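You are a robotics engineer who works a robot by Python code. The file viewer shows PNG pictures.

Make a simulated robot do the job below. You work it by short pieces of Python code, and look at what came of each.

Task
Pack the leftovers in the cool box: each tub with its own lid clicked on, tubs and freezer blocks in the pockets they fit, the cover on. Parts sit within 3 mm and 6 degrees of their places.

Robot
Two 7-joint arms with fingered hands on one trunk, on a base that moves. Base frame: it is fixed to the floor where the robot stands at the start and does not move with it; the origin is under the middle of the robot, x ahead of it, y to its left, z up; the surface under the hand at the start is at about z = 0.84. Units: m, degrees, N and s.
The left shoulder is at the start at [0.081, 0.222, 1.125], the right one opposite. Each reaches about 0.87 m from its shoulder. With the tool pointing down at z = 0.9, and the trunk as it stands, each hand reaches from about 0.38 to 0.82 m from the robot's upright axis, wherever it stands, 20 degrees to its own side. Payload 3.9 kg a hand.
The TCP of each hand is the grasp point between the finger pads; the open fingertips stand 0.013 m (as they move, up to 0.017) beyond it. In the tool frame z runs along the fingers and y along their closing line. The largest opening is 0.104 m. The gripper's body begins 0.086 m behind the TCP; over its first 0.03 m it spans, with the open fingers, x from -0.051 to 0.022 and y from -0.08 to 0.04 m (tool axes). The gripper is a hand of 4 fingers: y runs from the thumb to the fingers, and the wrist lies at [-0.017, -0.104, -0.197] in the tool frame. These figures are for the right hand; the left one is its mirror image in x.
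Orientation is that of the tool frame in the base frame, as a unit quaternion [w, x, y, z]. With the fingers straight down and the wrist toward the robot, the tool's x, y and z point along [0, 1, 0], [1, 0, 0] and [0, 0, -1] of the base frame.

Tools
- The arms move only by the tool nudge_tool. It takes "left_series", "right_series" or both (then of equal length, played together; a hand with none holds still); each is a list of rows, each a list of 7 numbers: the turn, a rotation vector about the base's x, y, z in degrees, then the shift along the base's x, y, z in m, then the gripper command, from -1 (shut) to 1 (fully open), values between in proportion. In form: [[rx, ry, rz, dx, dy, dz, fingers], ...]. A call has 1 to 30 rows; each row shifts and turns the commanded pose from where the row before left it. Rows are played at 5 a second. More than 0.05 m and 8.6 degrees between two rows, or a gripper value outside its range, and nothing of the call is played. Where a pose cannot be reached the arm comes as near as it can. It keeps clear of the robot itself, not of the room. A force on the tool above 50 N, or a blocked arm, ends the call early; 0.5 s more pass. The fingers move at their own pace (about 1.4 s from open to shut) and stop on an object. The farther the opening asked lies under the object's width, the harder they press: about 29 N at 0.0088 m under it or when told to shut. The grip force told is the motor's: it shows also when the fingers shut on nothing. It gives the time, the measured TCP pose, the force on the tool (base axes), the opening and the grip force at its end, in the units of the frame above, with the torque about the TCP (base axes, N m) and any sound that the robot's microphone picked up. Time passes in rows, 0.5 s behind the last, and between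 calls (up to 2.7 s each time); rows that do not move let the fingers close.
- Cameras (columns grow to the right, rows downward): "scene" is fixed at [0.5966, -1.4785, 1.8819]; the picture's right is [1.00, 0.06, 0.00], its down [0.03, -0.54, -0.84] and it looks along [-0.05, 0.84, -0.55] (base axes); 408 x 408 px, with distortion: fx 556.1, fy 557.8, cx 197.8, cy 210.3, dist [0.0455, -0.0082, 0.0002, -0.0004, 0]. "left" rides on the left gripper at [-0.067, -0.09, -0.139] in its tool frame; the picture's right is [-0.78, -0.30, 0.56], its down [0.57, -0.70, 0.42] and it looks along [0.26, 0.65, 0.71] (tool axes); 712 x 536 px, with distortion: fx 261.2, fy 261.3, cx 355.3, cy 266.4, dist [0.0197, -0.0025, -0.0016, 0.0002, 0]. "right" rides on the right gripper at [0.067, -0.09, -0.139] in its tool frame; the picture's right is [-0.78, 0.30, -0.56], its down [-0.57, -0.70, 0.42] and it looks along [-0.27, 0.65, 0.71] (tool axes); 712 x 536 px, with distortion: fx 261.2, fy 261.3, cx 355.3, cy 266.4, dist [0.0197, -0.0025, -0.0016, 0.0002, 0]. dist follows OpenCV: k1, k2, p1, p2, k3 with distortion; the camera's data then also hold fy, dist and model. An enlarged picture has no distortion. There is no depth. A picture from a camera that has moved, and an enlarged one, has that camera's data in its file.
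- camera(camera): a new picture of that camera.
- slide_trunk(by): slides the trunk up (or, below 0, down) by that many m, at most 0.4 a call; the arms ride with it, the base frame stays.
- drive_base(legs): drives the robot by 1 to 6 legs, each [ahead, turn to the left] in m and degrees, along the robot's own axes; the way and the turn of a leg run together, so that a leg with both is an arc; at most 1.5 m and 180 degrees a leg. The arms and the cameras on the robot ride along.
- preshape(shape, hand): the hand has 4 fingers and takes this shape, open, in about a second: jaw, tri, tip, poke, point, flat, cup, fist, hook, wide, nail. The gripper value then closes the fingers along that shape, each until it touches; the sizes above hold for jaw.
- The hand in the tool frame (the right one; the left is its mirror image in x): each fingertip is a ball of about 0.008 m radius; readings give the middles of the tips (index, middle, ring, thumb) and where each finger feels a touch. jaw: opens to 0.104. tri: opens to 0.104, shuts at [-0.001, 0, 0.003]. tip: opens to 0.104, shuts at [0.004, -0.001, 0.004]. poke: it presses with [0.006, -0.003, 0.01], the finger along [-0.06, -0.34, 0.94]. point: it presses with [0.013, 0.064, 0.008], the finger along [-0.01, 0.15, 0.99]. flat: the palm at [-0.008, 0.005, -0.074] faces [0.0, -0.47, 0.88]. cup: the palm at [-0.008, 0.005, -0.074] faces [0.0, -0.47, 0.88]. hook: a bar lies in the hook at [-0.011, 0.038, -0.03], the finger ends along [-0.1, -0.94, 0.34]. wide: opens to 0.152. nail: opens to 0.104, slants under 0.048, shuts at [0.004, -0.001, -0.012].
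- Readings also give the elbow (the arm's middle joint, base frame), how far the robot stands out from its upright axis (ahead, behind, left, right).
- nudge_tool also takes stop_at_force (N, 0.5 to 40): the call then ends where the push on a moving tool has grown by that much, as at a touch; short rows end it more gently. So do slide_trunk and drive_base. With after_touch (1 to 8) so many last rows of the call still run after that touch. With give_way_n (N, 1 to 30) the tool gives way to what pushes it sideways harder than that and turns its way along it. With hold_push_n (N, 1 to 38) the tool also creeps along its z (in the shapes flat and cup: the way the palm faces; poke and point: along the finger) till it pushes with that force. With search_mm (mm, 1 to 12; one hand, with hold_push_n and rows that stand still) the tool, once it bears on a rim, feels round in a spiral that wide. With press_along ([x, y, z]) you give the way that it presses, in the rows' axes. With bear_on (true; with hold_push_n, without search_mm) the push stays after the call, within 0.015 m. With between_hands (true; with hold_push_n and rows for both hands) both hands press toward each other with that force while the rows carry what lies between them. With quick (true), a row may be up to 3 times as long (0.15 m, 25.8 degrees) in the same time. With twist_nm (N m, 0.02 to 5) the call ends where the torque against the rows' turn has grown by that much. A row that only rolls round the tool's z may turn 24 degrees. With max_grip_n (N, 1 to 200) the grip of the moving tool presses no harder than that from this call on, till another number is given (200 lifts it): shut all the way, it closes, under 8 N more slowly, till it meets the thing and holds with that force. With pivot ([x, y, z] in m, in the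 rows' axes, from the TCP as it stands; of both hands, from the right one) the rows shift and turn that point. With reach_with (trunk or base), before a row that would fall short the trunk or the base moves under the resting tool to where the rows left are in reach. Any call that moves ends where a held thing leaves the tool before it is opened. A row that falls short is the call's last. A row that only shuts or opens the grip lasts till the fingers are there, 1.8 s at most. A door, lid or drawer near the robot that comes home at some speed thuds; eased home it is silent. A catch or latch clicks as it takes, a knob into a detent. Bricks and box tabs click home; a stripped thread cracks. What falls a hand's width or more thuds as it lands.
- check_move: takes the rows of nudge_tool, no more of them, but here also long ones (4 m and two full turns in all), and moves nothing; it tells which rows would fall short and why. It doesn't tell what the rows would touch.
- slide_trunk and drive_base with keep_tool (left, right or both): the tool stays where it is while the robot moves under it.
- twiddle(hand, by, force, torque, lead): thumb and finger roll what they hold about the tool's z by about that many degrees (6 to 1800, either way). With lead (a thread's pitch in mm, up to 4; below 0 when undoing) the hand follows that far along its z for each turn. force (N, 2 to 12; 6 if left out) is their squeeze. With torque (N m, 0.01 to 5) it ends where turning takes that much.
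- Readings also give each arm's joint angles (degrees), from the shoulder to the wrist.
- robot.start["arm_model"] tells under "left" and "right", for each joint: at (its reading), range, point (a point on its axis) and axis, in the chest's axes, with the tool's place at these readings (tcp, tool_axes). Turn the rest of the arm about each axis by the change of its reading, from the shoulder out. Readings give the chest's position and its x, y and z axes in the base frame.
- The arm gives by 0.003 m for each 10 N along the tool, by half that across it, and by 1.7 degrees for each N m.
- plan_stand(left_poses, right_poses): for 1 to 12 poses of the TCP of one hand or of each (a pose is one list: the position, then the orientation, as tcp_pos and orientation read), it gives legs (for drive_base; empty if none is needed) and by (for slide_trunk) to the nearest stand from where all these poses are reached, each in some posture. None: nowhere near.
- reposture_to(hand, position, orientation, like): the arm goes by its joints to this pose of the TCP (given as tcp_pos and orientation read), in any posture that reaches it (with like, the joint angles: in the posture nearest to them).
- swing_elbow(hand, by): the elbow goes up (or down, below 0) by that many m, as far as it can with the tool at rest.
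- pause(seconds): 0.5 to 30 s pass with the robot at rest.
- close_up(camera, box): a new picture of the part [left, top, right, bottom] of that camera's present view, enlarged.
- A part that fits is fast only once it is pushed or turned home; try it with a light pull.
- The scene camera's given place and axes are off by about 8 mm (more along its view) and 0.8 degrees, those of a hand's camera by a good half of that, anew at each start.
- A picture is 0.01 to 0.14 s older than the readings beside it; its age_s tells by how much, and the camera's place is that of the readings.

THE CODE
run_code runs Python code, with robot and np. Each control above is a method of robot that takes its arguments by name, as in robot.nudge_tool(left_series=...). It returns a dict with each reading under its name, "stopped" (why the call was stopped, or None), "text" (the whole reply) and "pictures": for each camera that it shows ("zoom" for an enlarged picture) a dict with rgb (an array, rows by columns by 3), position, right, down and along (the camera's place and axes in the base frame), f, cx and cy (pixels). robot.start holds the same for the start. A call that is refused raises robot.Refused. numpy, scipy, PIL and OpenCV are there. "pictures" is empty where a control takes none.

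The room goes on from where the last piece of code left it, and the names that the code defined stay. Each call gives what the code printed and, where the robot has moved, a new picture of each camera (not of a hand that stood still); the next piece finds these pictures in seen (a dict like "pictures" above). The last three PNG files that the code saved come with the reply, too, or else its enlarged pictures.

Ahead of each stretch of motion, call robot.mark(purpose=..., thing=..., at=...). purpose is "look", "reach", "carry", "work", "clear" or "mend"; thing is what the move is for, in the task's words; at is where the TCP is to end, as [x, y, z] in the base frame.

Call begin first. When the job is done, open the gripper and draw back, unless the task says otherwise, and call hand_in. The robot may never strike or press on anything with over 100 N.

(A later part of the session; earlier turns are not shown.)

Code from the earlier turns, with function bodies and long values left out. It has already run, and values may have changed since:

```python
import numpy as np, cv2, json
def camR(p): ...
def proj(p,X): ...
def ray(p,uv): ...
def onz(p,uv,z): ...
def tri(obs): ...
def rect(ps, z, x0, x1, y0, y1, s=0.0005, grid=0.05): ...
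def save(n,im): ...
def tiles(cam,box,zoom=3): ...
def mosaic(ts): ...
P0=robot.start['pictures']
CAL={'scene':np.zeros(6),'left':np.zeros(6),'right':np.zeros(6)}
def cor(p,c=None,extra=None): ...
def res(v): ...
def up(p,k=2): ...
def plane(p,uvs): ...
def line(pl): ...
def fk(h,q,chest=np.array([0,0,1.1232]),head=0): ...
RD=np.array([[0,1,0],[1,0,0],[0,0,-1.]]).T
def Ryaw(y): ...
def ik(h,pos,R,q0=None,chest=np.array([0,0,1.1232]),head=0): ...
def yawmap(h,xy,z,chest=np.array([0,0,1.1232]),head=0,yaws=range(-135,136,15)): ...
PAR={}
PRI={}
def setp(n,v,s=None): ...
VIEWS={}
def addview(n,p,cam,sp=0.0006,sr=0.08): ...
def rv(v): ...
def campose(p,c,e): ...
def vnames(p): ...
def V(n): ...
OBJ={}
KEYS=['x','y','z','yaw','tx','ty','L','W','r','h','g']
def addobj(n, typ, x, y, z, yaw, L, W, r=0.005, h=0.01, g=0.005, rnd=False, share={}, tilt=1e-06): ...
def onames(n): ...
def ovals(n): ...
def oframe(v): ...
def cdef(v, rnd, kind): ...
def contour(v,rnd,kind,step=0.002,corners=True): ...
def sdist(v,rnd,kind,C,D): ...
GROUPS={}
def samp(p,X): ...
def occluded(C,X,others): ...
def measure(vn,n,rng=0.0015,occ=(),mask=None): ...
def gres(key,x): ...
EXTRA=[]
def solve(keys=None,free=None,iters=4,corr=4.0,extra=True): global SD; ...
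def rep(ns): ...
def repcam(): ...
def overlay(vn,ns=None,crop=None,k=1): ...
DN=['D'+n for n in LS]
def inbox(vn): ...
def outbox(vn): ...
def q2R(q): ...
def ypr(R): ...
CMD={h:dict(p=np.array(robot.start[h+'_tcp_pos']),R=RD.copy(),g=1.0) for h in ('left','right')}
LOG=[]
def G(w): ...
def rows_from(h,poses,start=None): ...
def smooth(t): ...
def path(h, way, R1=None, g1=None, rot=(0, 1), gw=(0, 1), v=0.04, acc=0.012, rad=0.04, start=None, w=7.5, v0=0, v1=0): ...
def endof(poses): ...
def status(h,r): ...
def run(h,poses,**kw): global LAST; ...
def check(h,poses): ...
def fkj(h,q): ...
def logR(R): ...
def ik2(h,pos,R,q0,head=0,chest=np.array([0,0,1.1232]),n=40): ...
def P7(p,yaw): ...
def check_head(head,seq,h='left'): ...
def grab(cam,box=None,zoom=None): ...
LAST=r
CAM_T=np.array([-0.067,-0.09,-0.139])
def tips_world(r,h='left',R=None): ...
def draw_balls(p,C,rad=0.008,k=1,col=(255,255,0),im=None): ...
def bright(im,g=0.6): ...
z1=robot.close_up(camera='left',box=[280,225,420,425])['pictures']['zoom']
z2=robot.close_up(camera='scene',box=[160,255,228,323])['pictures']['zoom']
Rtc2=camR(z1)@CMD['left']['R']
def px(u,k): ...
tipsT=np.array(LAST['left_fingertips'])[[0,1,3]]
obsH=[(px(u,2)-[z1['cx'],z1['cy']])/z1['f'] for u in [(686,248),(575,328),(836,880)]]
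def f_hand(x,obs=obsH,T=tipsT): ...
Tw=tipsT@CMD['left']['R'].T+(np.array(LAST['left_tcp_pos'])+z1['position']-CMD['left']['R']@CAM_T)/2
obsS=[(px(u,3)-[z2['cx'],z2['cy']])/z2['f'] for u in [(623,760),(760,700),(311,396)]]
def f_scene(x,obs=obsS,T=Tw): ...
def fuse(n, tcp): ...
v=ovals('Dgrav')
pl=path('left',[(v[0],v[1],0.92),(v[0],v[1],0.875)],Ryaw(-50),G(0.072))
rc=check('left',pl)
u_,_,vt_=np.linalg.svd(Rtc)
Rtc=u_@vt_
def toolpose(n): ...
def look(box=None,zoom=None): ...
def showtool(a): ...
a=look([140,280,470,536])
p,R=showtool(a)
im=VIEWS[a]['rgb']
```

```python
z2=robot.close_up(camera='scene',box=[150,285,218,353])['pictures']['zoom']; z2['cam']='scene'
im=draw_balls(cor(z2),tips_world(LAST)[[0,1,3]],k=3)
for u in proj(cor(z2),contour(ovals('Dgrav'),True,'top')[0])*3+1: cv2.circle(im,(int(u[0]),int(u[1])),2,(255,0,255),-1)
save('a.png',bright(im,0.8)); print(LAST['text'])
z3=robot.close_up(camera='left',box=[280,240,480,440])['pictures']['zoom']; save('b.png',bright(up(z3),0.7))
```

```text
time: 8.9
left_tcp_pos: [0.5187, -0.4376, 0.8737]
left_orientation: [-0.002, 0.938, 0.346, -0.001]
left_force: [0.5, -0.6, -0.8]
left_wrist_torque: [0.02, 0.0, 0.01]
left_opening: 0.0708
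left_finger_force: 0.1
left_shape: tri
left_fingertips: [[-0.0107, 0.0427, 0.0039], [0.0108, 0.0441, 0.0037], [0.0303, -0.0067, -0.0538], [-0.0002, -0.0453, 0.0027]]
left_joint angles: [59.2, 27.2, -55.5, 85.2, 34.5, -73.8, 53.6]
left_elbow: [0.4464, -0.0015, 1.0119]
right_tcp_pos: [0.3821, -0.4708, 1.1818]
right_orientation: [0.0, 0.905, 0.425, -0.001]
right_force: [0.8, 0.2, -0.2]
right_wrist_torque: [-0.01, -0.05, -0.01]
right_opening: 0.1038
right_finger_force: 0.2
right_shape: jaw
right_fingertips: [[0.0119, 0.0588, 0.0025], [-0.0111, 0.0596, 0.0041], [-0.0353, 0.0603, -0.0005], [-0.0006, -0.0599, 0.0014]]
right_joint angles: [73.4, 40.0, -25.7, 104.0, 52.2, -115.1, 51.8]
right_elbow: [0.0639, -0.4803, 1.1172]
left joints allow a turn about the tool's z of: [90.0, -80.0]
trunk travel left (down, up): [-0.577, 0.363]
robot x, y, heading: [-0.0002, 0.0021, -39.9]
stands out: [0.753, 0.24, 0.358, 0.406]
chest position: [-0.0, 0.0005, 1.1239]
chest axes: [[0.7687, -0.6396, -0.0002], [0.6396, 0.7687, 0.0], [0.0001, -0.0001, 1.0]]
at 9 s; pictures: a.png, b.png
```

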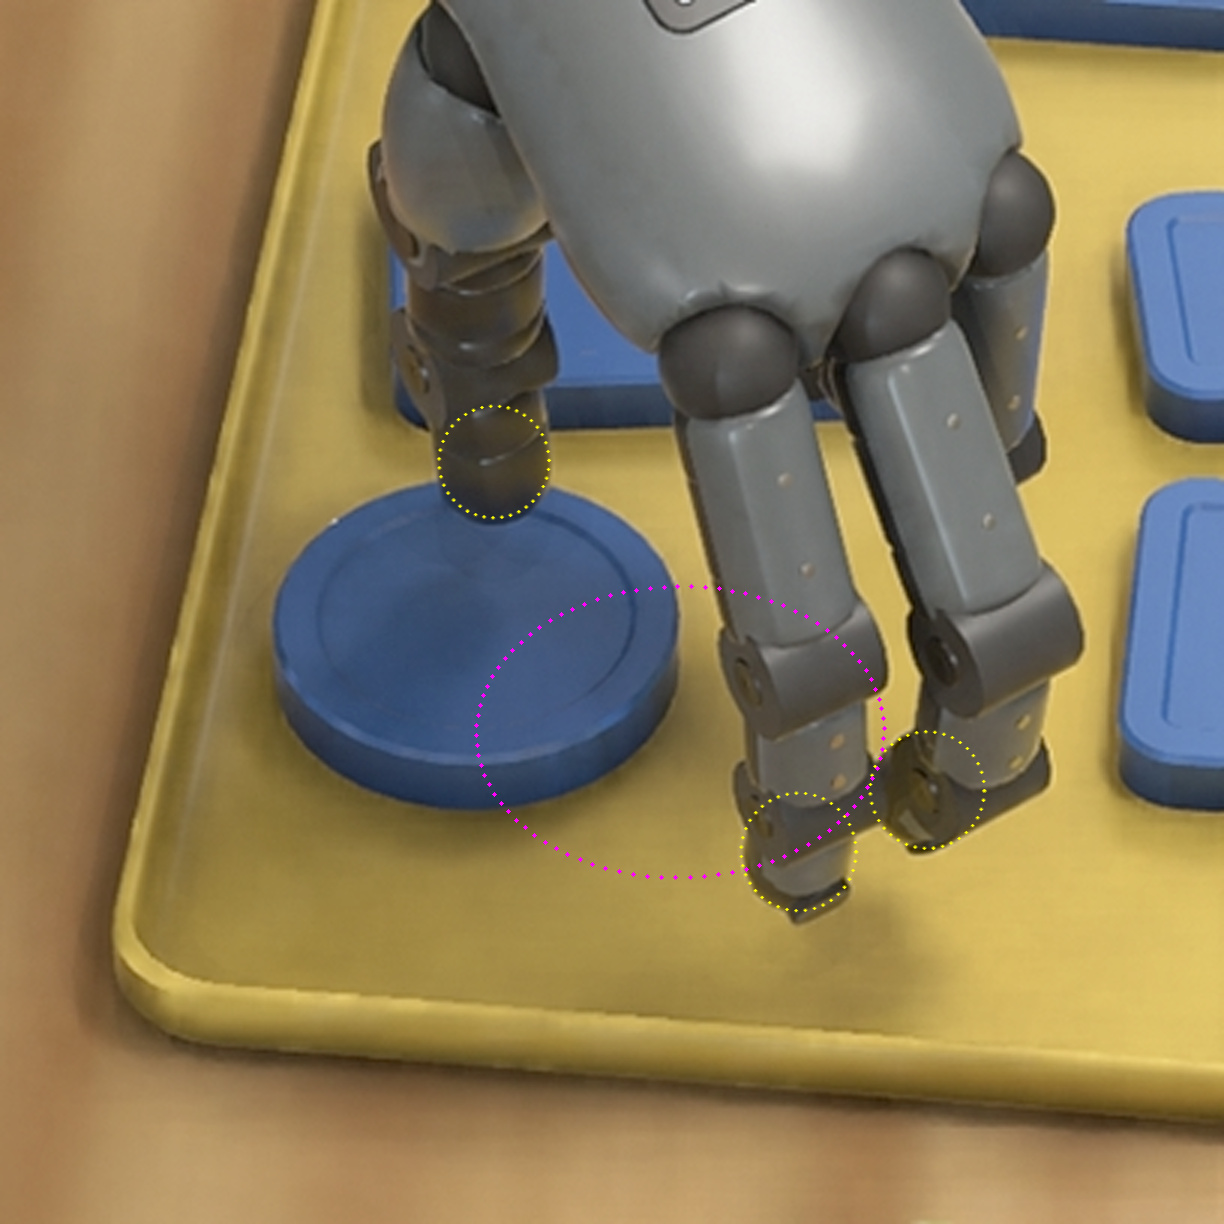

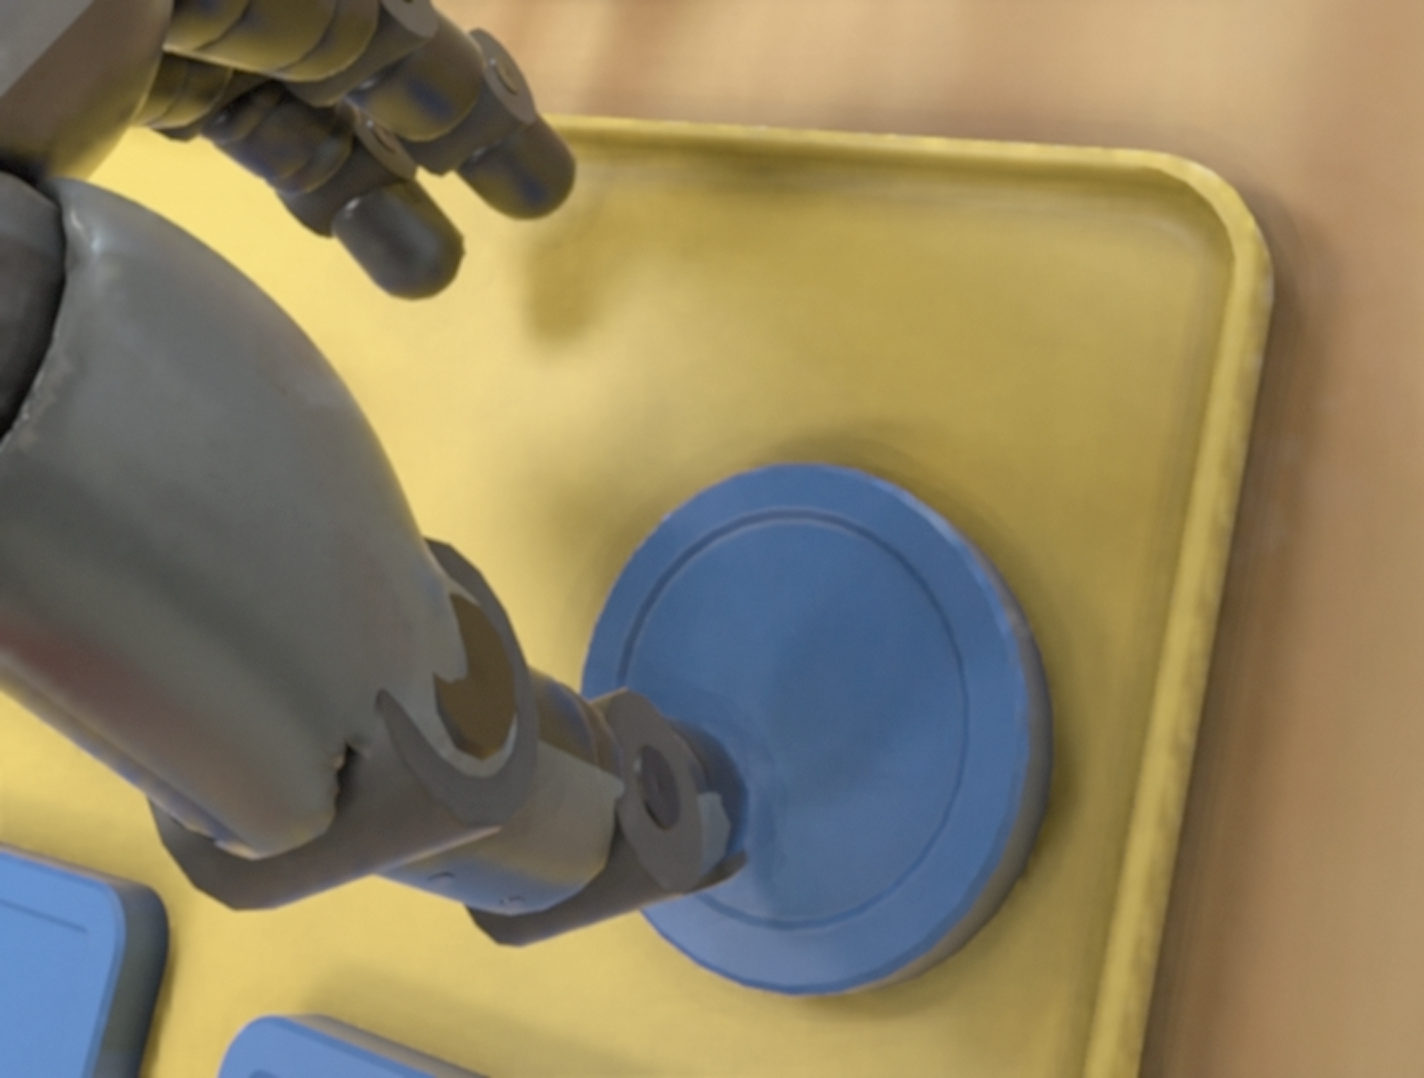

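```python
def renew(n,**kw):
    # the thing has moved: keep its old sightings under another name
    k=sum(1 for m in OBJ if m.startswith(n+'#')); old=f'{n}#{k}'; o=OBJ[n]; OBJ[old]={'typ':o['typ'],'rnd':o['rnd'],'n':dict(o['n'])}
    for key in [g for g in GROUPS if g[1]==n]: GROUPS[(key[0],old,key[2])]=GROUPS.pop(key)
    v=dict(zip(KEYS,ovals(n)))
    for key,s in (('x',.02),('y',.02),('yaw',1e-6 if o['rnd'] else .3),('z',.02),('tx',None),('ty',None)):
        if key=='z' and 'z' not in kw: continue
        nm=f'{n}~{k}.{key}'; o['n'][key]=nm
        if key in('tx','ty'): setp(nm,kw.get(key,0),kw.get('tilt',1e-6))
        else: setp(nm,kw.get(key,v[key]),s)
c=onz(cor(z2),[px((476,622),3)],0.8525)[0]; print(c)
renew('Dgrav',x=c[0],y=c[1])
s_=grab('scene',[150,240,285,355],5)
for rng in (.003,.0012):
    for n in DN: measure(a,n,rng); measure(s_,n,rng)
    solve(iters=3)
rep(DN); repcam()
save('a.png',np.hstack([rect(V('S0'),0.850,0.43,0.77,-0.51,-0.12,s=0.0004,grid=0.02)]))
save('b.png',rect(V('L1'),0.850,0.64,0.77,-0.26,-0.12,s=0.0002,grid=0.02))
for nm,o in {'corner far left':[(V('L1'),(627,466)),(V('S0'),(648,707)),(V('R0'),(873,667))],'corner near left':[(V('S0'),(181,680)),(V('R0'),(551,1195))],'far right':[(V('S0'),(653,1140)),(V('R0'),(1243,925))]}.items(): print(nm,tri(o))
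```

```text
[ 0.48750522 -0.4170406   0.8525    ]
Ddump    x0.5750 y-0.2426 z0.8526 yaw  87.91 L155.7 W58.7 r9.1 h9.8 g6.4  R0:174/0.02 L1:92/0.07 L3:168/0.10 L5:54/0.05 S6:183/0.11
Dcrk     x0.6404 y-0.4112 z0.8526 yaw  87.63 L115.9 W58.7 r9.1 h9.8 g6.4  S0:218/0.14 R0:202/0.09 L3:100/0.12 L5:8/0.12 S6:217/0.10
Dcar     x0.5110 y-0.3342 z0.8526 yaw  96.71 L87.8 W58.7 r9.1 h9.8 g6.4  S0:146/0.11 R0:199/0.08 L3:200/0.04 L5:91/0.01 S6:4/0.05
Dsaus    x0.6212 y-0.3350 z0.8526 yaw  98.11 L80.6 W45.7 r9.1 h9.8 g6.4  S0:111/0.11 R0:87/0.07 L3:75/0.05 L5:128/0.06 S6:143/0.11
Dpeas    x0.7004 y-0.1862 z0.8526 yaw  74.07 L58.7 W58.6 r9.1 h9.8 g6.4  R0:146/0.08 L1:127/0.05 L3:54/0.10 S6:132/0.06 L5:4/0.12
Doli     x0.7048 y-0.2943 z0.8526 yaw  98.79 L45.8 W45.6 r9.1 h9.8 g6.4  R0:8/0.08 L1:79/0.04 L3:69/0.11 L5:54/0.10 S6:89/0.08
Dgrav    x0.4875 y-0.4159 z0.8526 yaw   0.00 L58.5 W58.5 r9.1 h9.8 g6.4  L5:104/0.11 S6:110/0.08
Dberr    x0.5815 y-0.1671 z0.8526 yaw   0.00 L45.6 W45.6 r9.1 h9.8 g6.4  S0:96/0.07 R0:100/0.06 L1:57/0.03 S6:85/0.10
scene [ 4.7  3.9 -3.7] [ 0.26  0.36 -0.1 ] sd [1.39 1.01 1.8  0.03 0.05 0.04]
left [ 3.4 -4.1 -4.3] [-0.12  0.36 -0.19] sd [0.44 0.53 0.71 0.06 0.05 0.06]
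right [2.3 2.4 0. ] [-0.33  0.18 -0.52] sd [0.92 0.9  0.9  0.1  0.09 0.09]
corner far left (array([ 0.73952994, -0.1488154 ,  0.84918414]), [array([-2.9, -3.1]), array([-3.6,  2.2]), array([-0.8, -1.1])])
corner near left (array([ 0.46014226, -0.13924304,  0.84992064]), [array([-0.8, -0.1]), array([ 0.8, -1.5])])
far right (array([ 0.7263908 , -0.49491777,  0.84842423]), [array([-2.4,  0.7]), array([ 0.4, -1.7])])
at 9 s; pictures: a.png, b.png
```

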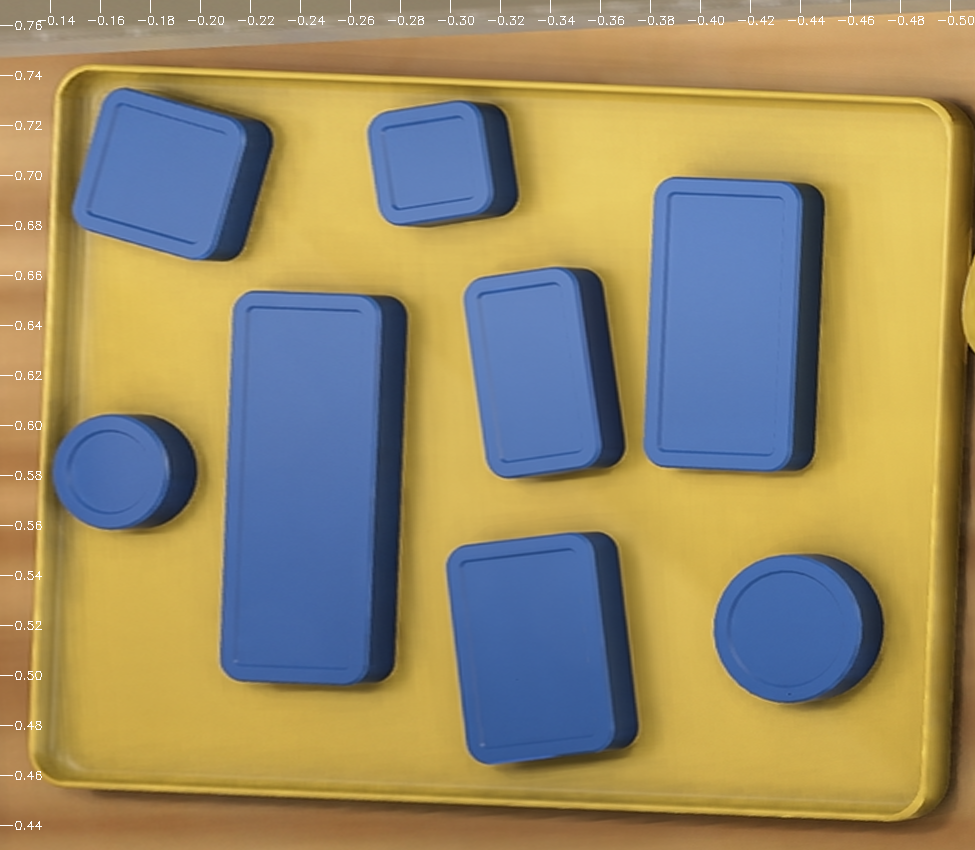

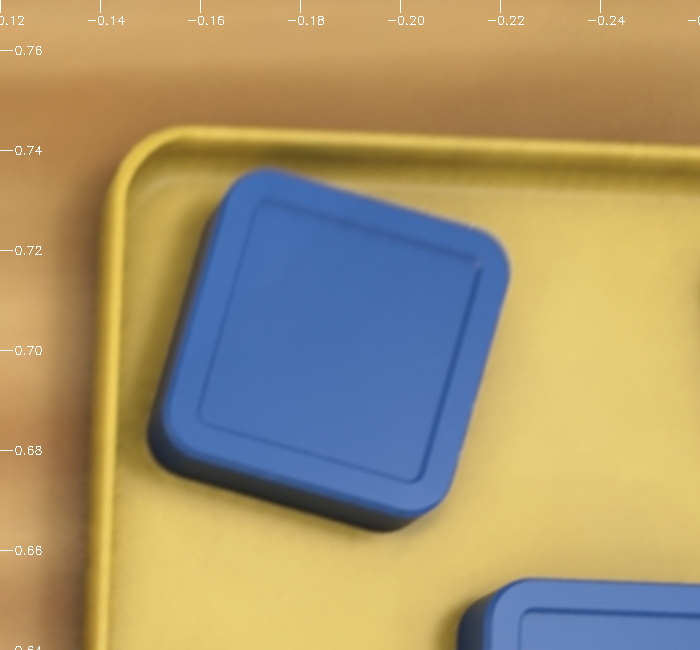

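```python
v=ovals('Dgrav')
robot.mark(purpose='reach',thing='lid of the round gravy tub',at=[v[0],v[1],0.868])
pl=path('left',[(v[0]+0.002,v[1]-0.0015,0.875),(v[0]+0.0005,v[1],0.868)],Ryaw(-57),G(0.072),rad=0.01,acc=0.008)
r=run('left',pl)
a=look([140,230,500,536])
for rng in (.003,.0012):
    for n in DN: measure(a,n,rng)
    solve(iters=3)
rep(['Dgrav','Dcar']); p,R=showtool(a); print('lid in tool',((ovals('Dgrav')[:3]-p)@R*1000).round(1))
save('a.png',overlay(a,DN))
```

```text
left t 10.3 stop None | pos [ 0.4883 -0.416   0.8688] ypr [-57.12   0.08  -0.14] | read-cmd mm [ 0.3 -0.1  0.8] deg [-0.08 -0.14 -0.12]
   F [0.8, -0.9, 0.2] T [-0.02, -0.01, 0.02] open 0.0708 grip 0.1 q [55.4, 31.7, -56.2, 95.2, 35.5, -72.7, 50.7] elbow [0.4537, 0.0239, 1.004] chest [0.0001, 0.0004, 1.1239]
   tips [[-0.0107, 0.0427, 0.0039], [0.0108, 0.0441, 0.0037], [0.0303, -0.0067, -0.0538], [-0.0002, -0.0453, 0.0027]] {"left joints allow a turn about the tool's z of": [100.0, -110.0]}
Dgrav    x0.4875 y-0.4159 z0.8527 yaw   0.00 L58.5 W58.5 r9.2 h9.8 g6.4  L5:104/0.10 S6:110/0.08 L7:98/0.09
Dcar     x0.5111 y-0.3342 z0.8527 yaw  96.71 L87.7 W58.7 r9.2 h9.8 g6.4  R0:199/0.06 L3:200/0.04 L5:91/0.01 S6:4/0.05 L7:149/0.10
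tool by vision [ 0.4878 -0.4159  0.8678] [-5.699e+01  4.000e-02 -6.000e-02] minus cmd [-0.2 -0.  -0.2] [-0.03 -0.07  0.01]
lid in tool [-0.2 -0.2 15. ]
at 10 s; pictures: scene, left, a.png
```

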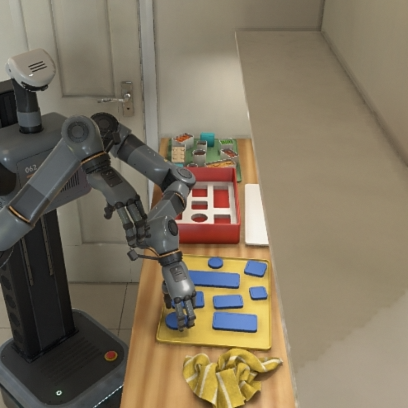

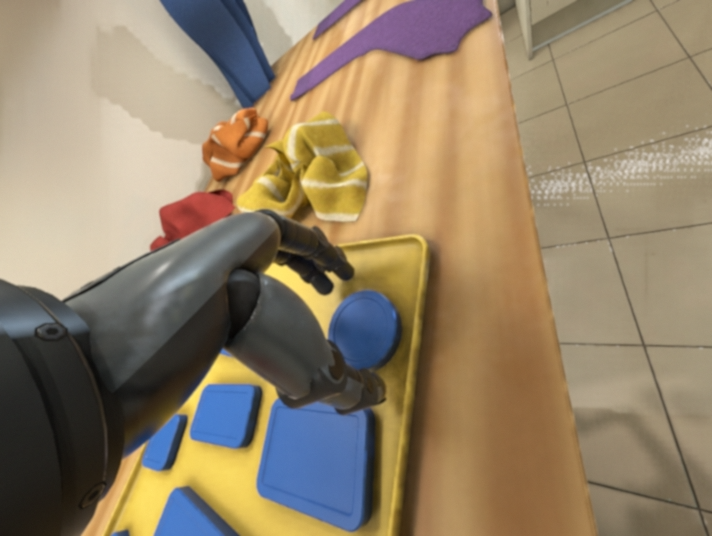

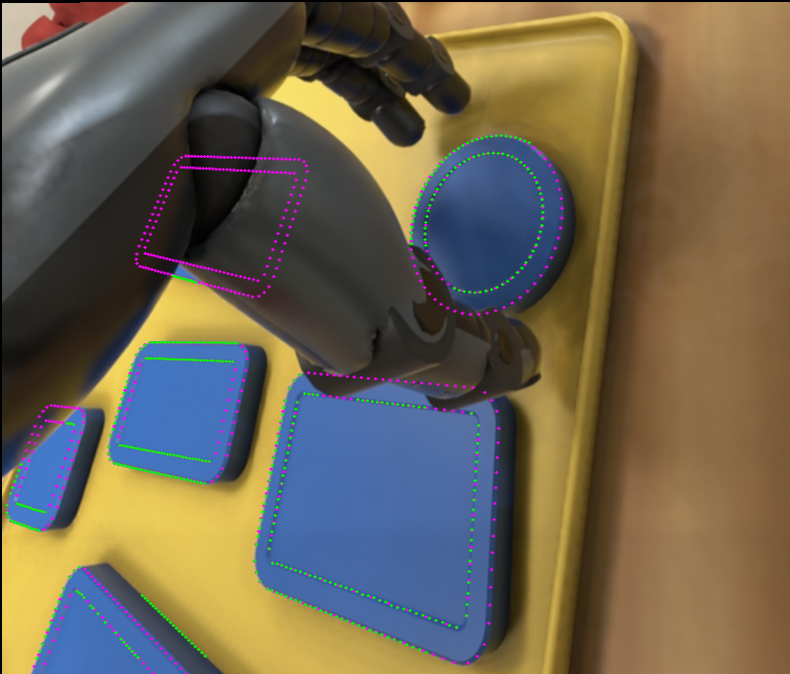

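```python
def lin(h,dp,n,g=None,R=None,start=None,ease=True):
    c=start or CMD[h]; out=[]; rvec=logR((c['R'] if R is None else R)@c['R'].T)
    for i in range(1,n+1):
        t=i/n; f=(1-(1-t)**1.6) if ease else t
        out.append((c['p']+np.array(dp)*f,rv(rvec*f)@c['R'],c['g'] if g is None else c['g']+(g-c['g'])*t))
    return out
def hold(h,n,g=None,start=None):
    c=start or CMD[h]; return [(c['p'],c['R'],c['g'] if g is None else g)]*n
robot.mark(purpose='reach',thing='lid of the round gravy tub',at=[v[0],v[1],0.8545])
pl=lin('left',[0,0,0.8545-CMD['left']['p'][2]],6,G(0.067)); pl+=hold('left',2,start=endof(pl))
r=run('left',pl,stop_at_force=4)
print([l for l in r['text'].split('\n') if 'touch' in l or 'mean' in l or 'sound' in l])
```

```text
left t 12.4 stop stopped in row 8 (left hand): the force on the tool changed by as much as was asked; the commanded pose now lies on the row's line, as far along as the tool got | pos [ 0.4881 -0.415   0.8562] ypr [-56.9    0.12  -0.39] | read-cmd mm [0.1 0.9 1.7] deg [-0.26 -0.32  0.1 ]
   F [-0.2, -1.2, 0.3] T [-0.02, 0.0, 0.02] open 0.0659 grip 0.0 q [54.4, 31.5, -56.8, 94.8, 34.1, -71.4, 51.0] elbow [0.4504, 0.0301, 0.9981] chest [-0.0002, 0.0005, 1.1239]
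   tips [[-0.0105, 0.0411, 0.0035], [0.0115, 0.0397, 0.004], [0.0303, -0.0067, -0.0538], [0.0002, -0.0416, 0.0035]] {'left_mean force': [0.72, -0.21, 4.43], 'left_touch': [None, [0.0101, 0.0398, 0.0132], None, [-0.004, -0.0482, 0.0117]], 'right_mean force': [0.74, -0.21, 0.29], "left joints allow a turn about the tool's z of": [100.0, -110.0], 'stopped in row 8 (left hand)': "the force on the tool changed by as much as was asked; the commanded pose now lies on the row's line, as far along as the tool got"}
TEXT ['time: 12.4', 'left_tcp_pos: [0.4881, -0.415, 0.8562]', 'left_orientation: [0.003, 0.959, 0.285, 0.002]']
['left_mean force: [0.72, -0.21, 4.43]', 'left_touch: [-, [0.0101, 0.0398, 0.0132], -, [-0.004, -0.0482, 0.0117]]', 'right_mean force: [0.74, -0.21, 0.29]']
at 12 s; pictures: scene, left
```

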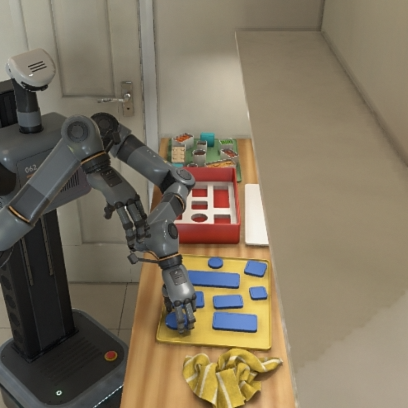

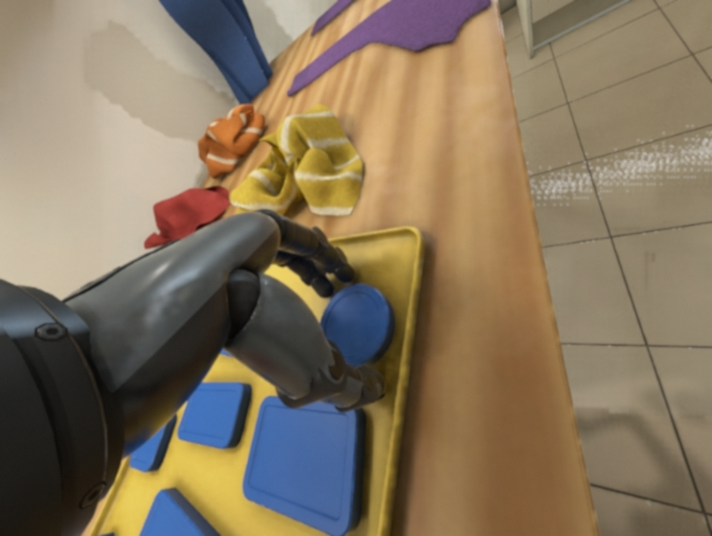

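```python
CMD['left']['p']=np.array([0.488,-0.4159,0.856])
robot.mark(purpose='reach',thing='lid of the round gravy tub',at=[0.488,-0.416,0.856])
pl=lin('left',[0,0,0.0002],1,G(0.049)); pl+=hold('left',3,start=endof(pl))
r=run('left',pl)
z3=robot.close_up(camera='left',box=[280,240,440,420])['pictures']['zoom']; save('b.png',bright(up(z3),0.7))
z2=robot.close_up(camera='scene',box=[150,285,218,353])['pictures']['zoom']; save('a.png',bright(up(z2,3),0.7))
```

```text
left t 13.7 stop None | pos [ 0.4884 -0.4151  0.8566] ypr [-5.676e+01  1.000e-02 -3.600e-01] | read-cmd mm [0.4 0.8 0.4] deg [-0.3  -0.21  0.24]
   F [0.1, 0.3, 1.6] T [0.04, 0.0, -0.01] open 0.0498 grip 8.7 q [54.4, 31.5, -56.8, 94.7, 34.3, -71.5, 50.9] elbow [0.4504, 0.0301, 0.9981] chest [-0.0, 0.0005, 1.1239]
   tips [[-0.0103, 0.0333, 0.0026], [0.0111, 0.0327, 0.0038], [0.0297, -0.0068, -0.0591], [0.0009, -0.0345, 0.0026]] {'left_mean force': [-0.11, 0.07, 1.44], 'left_touch': [[-0.0083, 0.0288, 0.0045], [0.0095, 0.0283, 0.0036], None, [0.0003, -0.0303, 0.0033]], 'right_mean force': [-0.31, 0.06, 0.05], "left joints allow a turn about the tool's z of": [100.0, -110.0]}
at 14 s; pictures: scene, left, b.png, a.png
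```

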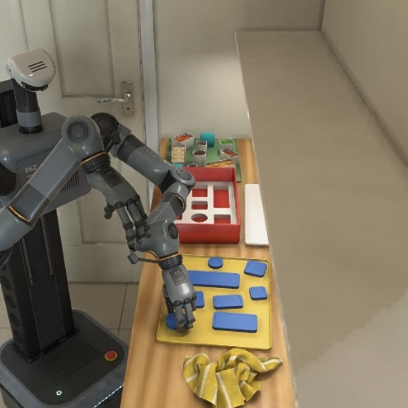

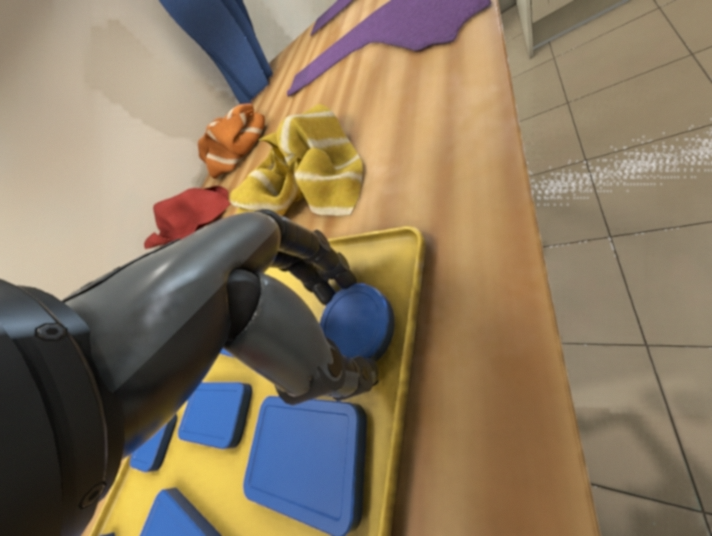

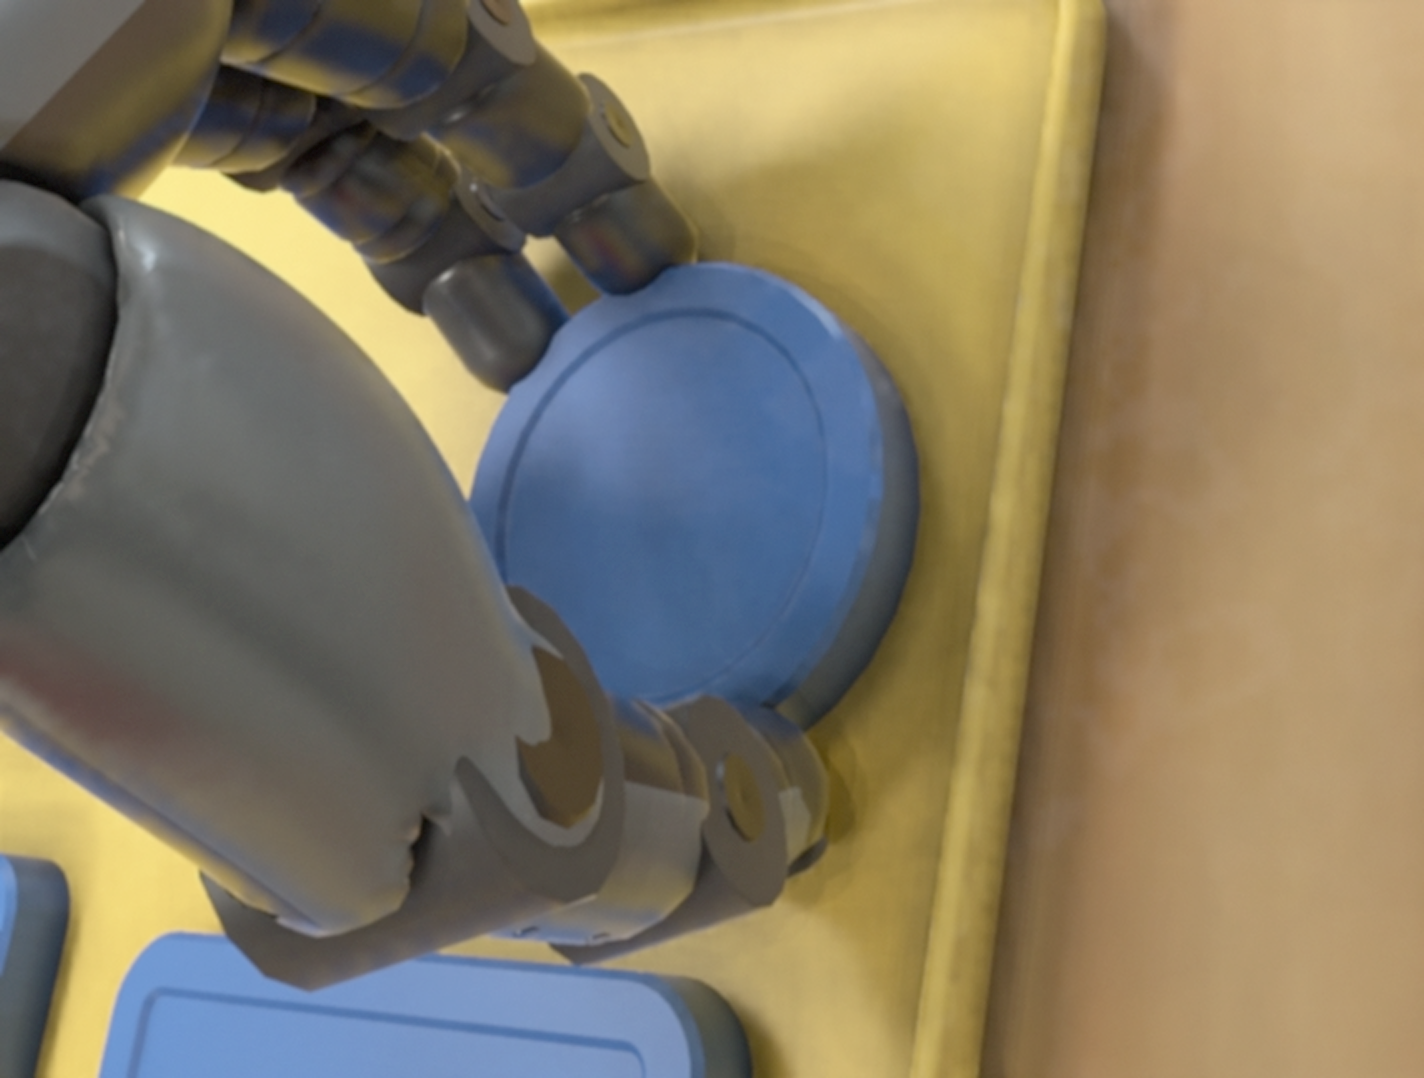

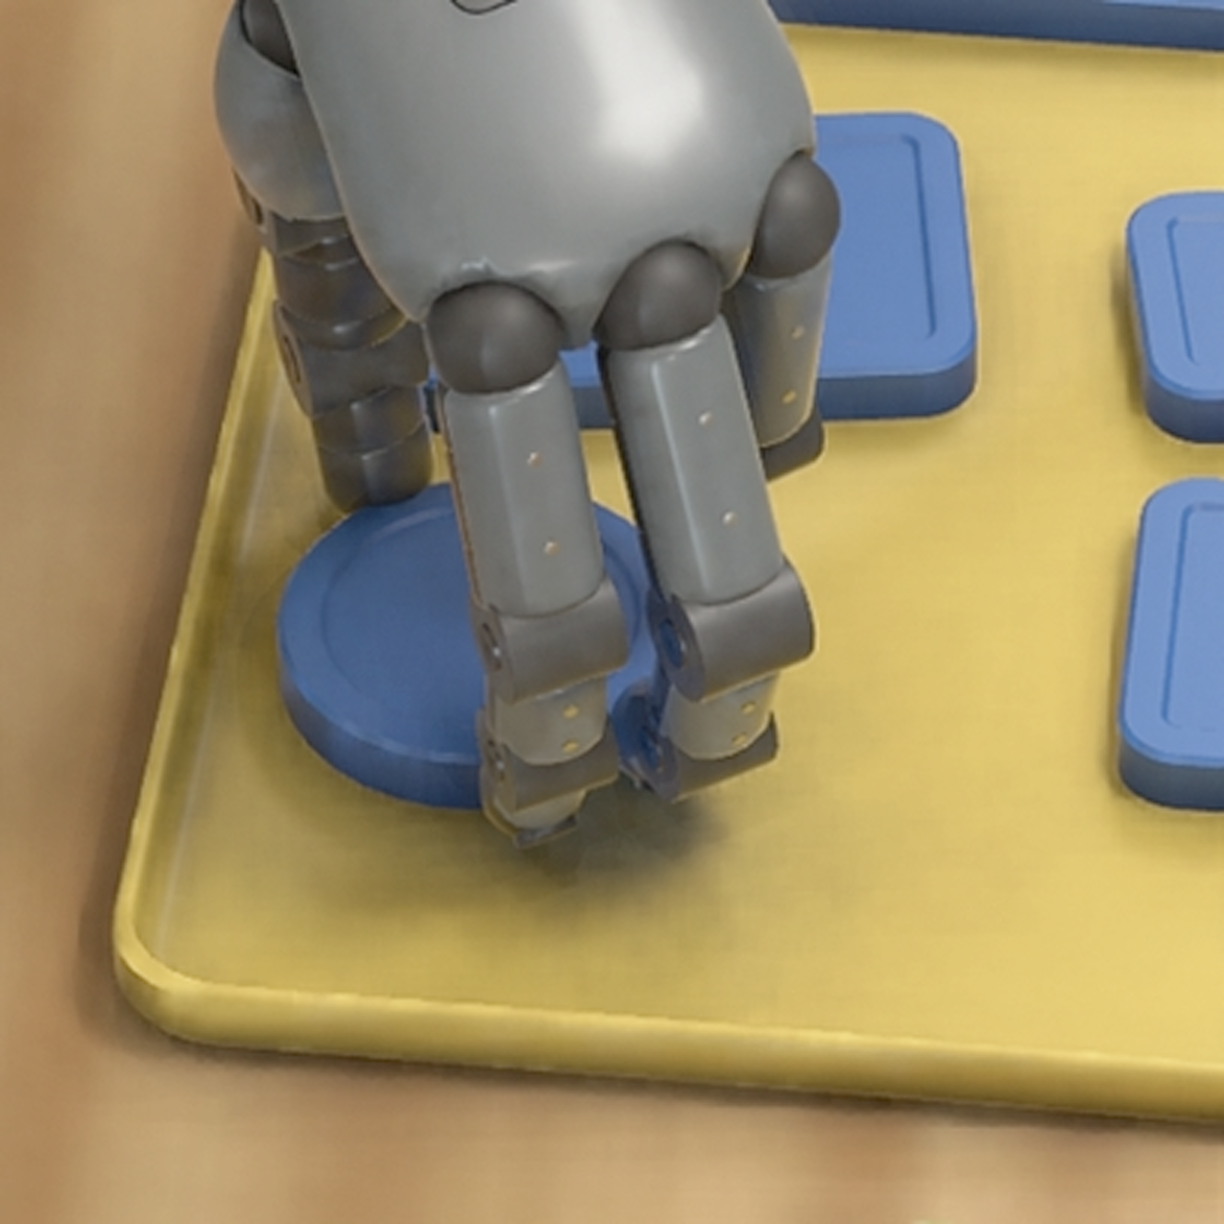

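```python
robot.mark(purpose='carry',thing='lid of the round gravy tub',at=[0.497,0.468,0.90])
pl=path('left',[(0.488,-0.416,0.885),(0.50,-0.40,0.905)],acc=0.006,rad=0.02)
r=run('left',pl)
def held(n,src,a,off=(0,0,0.0035),yaw=None,tilt=0.05):
    # a new pose of the thing, as it hangs in the hand in view a
    p,R=toolpose(a); o=OBJ[src]; v=ovals(src); c=p+R@np.array(off)
    OBJ[n]={'typ':o['typ'],'rnd':o['rnd'],'n':dict(o['n'])}
    for k,val,s in (('x',c[0],.01),('y',c[1],.01),('z',c[2],.01),('yaw',np.radians(ypr(R)[0] if yaw is None else yaw),1e-6 if o['rnd'] else .1),('tx',0,tilt),('ty',0,tilt)):
        OBJ[n]['n'][k]=f'{n}.{k}'; setp(f'{n}.{k}',val,s)
def fit(views,objs,rngs=(.003,.0015,.001),freeobj=None,**kw):
    fo=objs if freeobj is None else freeobj
    fn={OBJ[n]['n'][k] for n in fo for k in ('x','y','z','yaw','tx','ty') if not OBJ[n]['n'][k].startswith(('lid.','box.'))}|{f'v{a}.{i}' for a in views for i in range(6)}
    for rng in rngs:
        for a in views:
            for n in objs: measure(a,n,rng,**kw)
        solve(keys=[k for k in GROUPS if k[0] in views or k[1] in fo],free=lambda m:m in fn,iters=3,extra=False)
def intool(n,a):
    p,R=toolpose(a); o,Ro=oframe(ovals(n)); print(n,'in tool',((o-p)@R*1000).round(2),'rot vs tool (base axes)',np.degrees(logR(Ro@(R@RD.T).T)).round(2),'sd',[round(float(SD.get(OBJ[n]['n'][k],0))*(1000 if k in 'xyz' else 57.3),2) for k in ('x','y','z','yaw','tx','ty')])
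a=look([140,230,500,536]); s_=grab('scene',[150,240,285,355],5)
fit([a],[n for n in DN if n!='Dgrav'],freeobj=[]); showtool(a)
held('Hgrav0','Dgrav',a); fit([a],['Hgrav0']); rep(['Hgrav0']); intool('Hgrav0',a)
fit([a,s_],['Hgrav0']); rep(['Hgrav0']); intool('Hgrav0',a)
save('a.png',overlay(a,['Hgrav0'],crop=80,k=3)); save('b.png',overlay(s_,['Hgrav0'],crop=120,k=4))
```

```text
left t 15.5 stop None | pos [ 0.5    -0.4005  0.9044] ypr [-5.701e+01  1.000e-02 -3.600e-01] | read-cmd mm [ 0.  -0.5 -0.6] deg [-0.3  -0.21 -0.01]
   F [-0.1, -0.5, 0.3] T [0.0, 0.0, -0.01] open 0.0516 grip 8.0 q [56.1, 35.1, -52.2, 99.2, 38.8, -76.2, 48.6] elbow [0.4632, 0.0405, 1.0144] chest [-0.0, 0.0005, 1.1239]
   tips [[-0.009, 0.0328, 0.0038], [0.0111, 0.0327, 0.0038], [0.0305, -0.0042, -0.0646], [0.0, -0.036, 0.003]] {'left_touch': [[-0.0086, 0.0279, 0.0044], [0.0085, 0.028, 0.0048], None, [0.0006, -0.0303, 0.0028]], "left joints allow a turn about the tool's z of": [110.0, -70.0]}
tool by vision [ 0.5006 -0.3999  0.9051] [-56.97   0.07  -0.33] minus cmd [0.6 0.1 0.1] [-0.24 -0.24  0.03]
Hgrav0   x0.4996 y-0.3998 z0.9016 yaw -56.97 L58.5 W58.5 r9.2 h9.8 g6.4 tilt -0.1 -0.1 L8:90/0.08
Hgrav0 in tool [-0.74 -0.64  3.52] rot vs tool (base axes) [ 0.16  0.13 -0.  ] sd [0.53, 0.31, 0.85, 0.0, 0.68, 0.57]
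Hgrav0   x0.4998 y-0.3999 z0.9013 yaw -56.97 L58.5 W58.5 r9.2 h9.8 g6.4 tilt 0.2 -0.3 L8:89/0.08 S9:45/0.18
Hgrav0 in tool [-0.67 -0.49  3.74] rot vs tool (base axes) [ 0.4  -0.11 -0.  ] sd [0.12, 0.13, 0.2, 0.0, 0.52, 0.38]
at 16 s; pictures: scene, left, a.png, b.png
```

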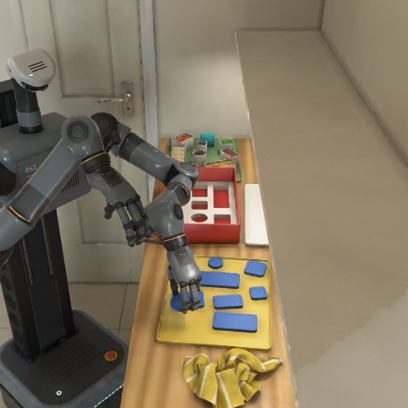

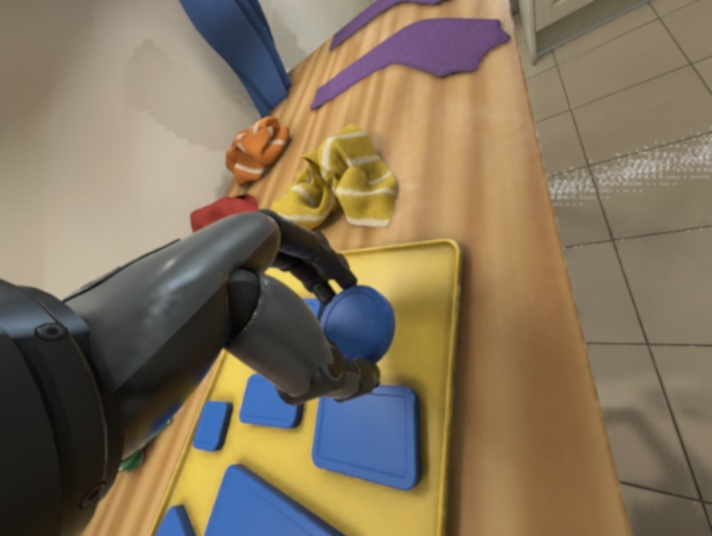

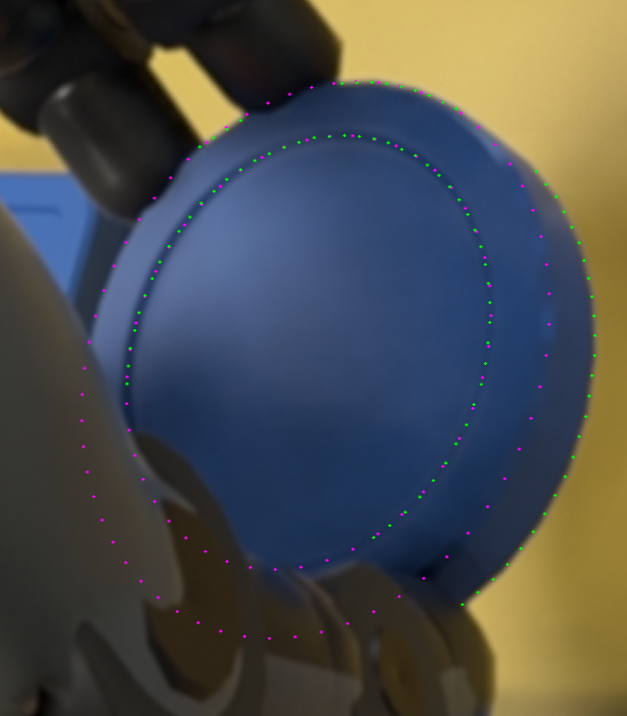

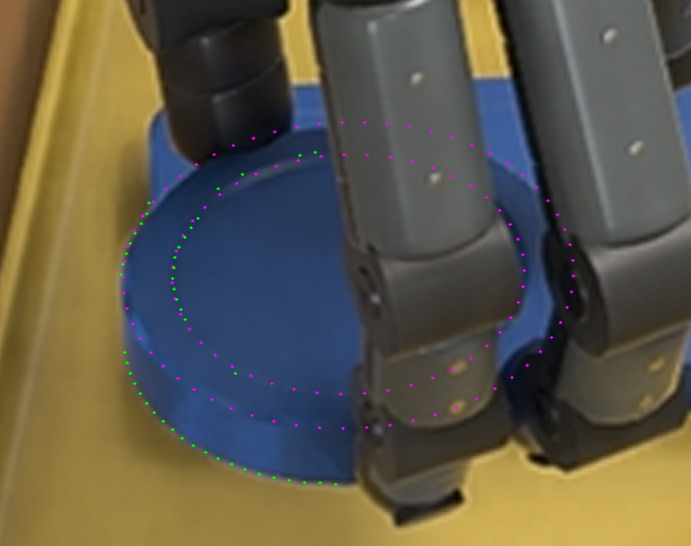

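```python
robot.mark(purpose='carry',thing='lid of the round gravy tub',at=[0.497,0.468,0.90])
pl=path('left',[(0.545,-0.33,0.96),(0.635,-0.12,0.965),(0.635,0.12,0.965)],Ryaw(-15),rad=0.15,v=0.046,acc=0.015)
rc=check('left',pl); print({k:v for k,v in rc.items() if k not in('pictures','text')})
if 'every row' in rc['text']: r=run('left',pl)
```

```text
16 rows: every row is in reach
left fingertips at the last pose, as now bent (base frame): [[0.665, 0.102, 0.961], [0.67, 0.123, 0.962], [0.639, 0.151, 1.03], [0.601, 0.13, 0.962]]
{'stopped': None, 'every row is in reach': '', 'left fingertips at the last pose, as now bent (base frame)': [[0.665, 0.102, 0.961], [0.67, 0.123, 0.962], [0.639, 0.151, 1.03], [0.601, 0.13, 0.962]]}
left t 19.2 stop None | pos [0.6346 0.1214 0.9641] ypr [-14.95  -0.1   -0.5 ] | read-cmd mm [-0.4  1.4 -0.9] deg [-0.22 -0.46  0.05]
   F [-0.1, -0.3, 0.0] T [-0.01, -0.01, -0.02] open 0.0512 grip 8.1 q [-29.7, 62.0, 39.0, 133.5, 54.1, -82.1, 39.4] elbow [0.2986, 0.3806, 1.0185] chest [0.0001, -0.0007, 1.1229]
   tips [[-0.009, 0.0328, 0.0038], [0.0111, 0.0327, 0.0038], [0.03, -0.0032, -0.0645], [0.0002, -0.0348, 0.0032]] {'left_touch': [[-0.0081, 0.0282, 0.0041], [0.009, 0.0271, 0.0037], None, [0.0013, -0.0284, 0.0036]], "left joints allow a turn about the tool's z of": [210.0, -100.0]}
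at 19 s; pictures: scene, left
```

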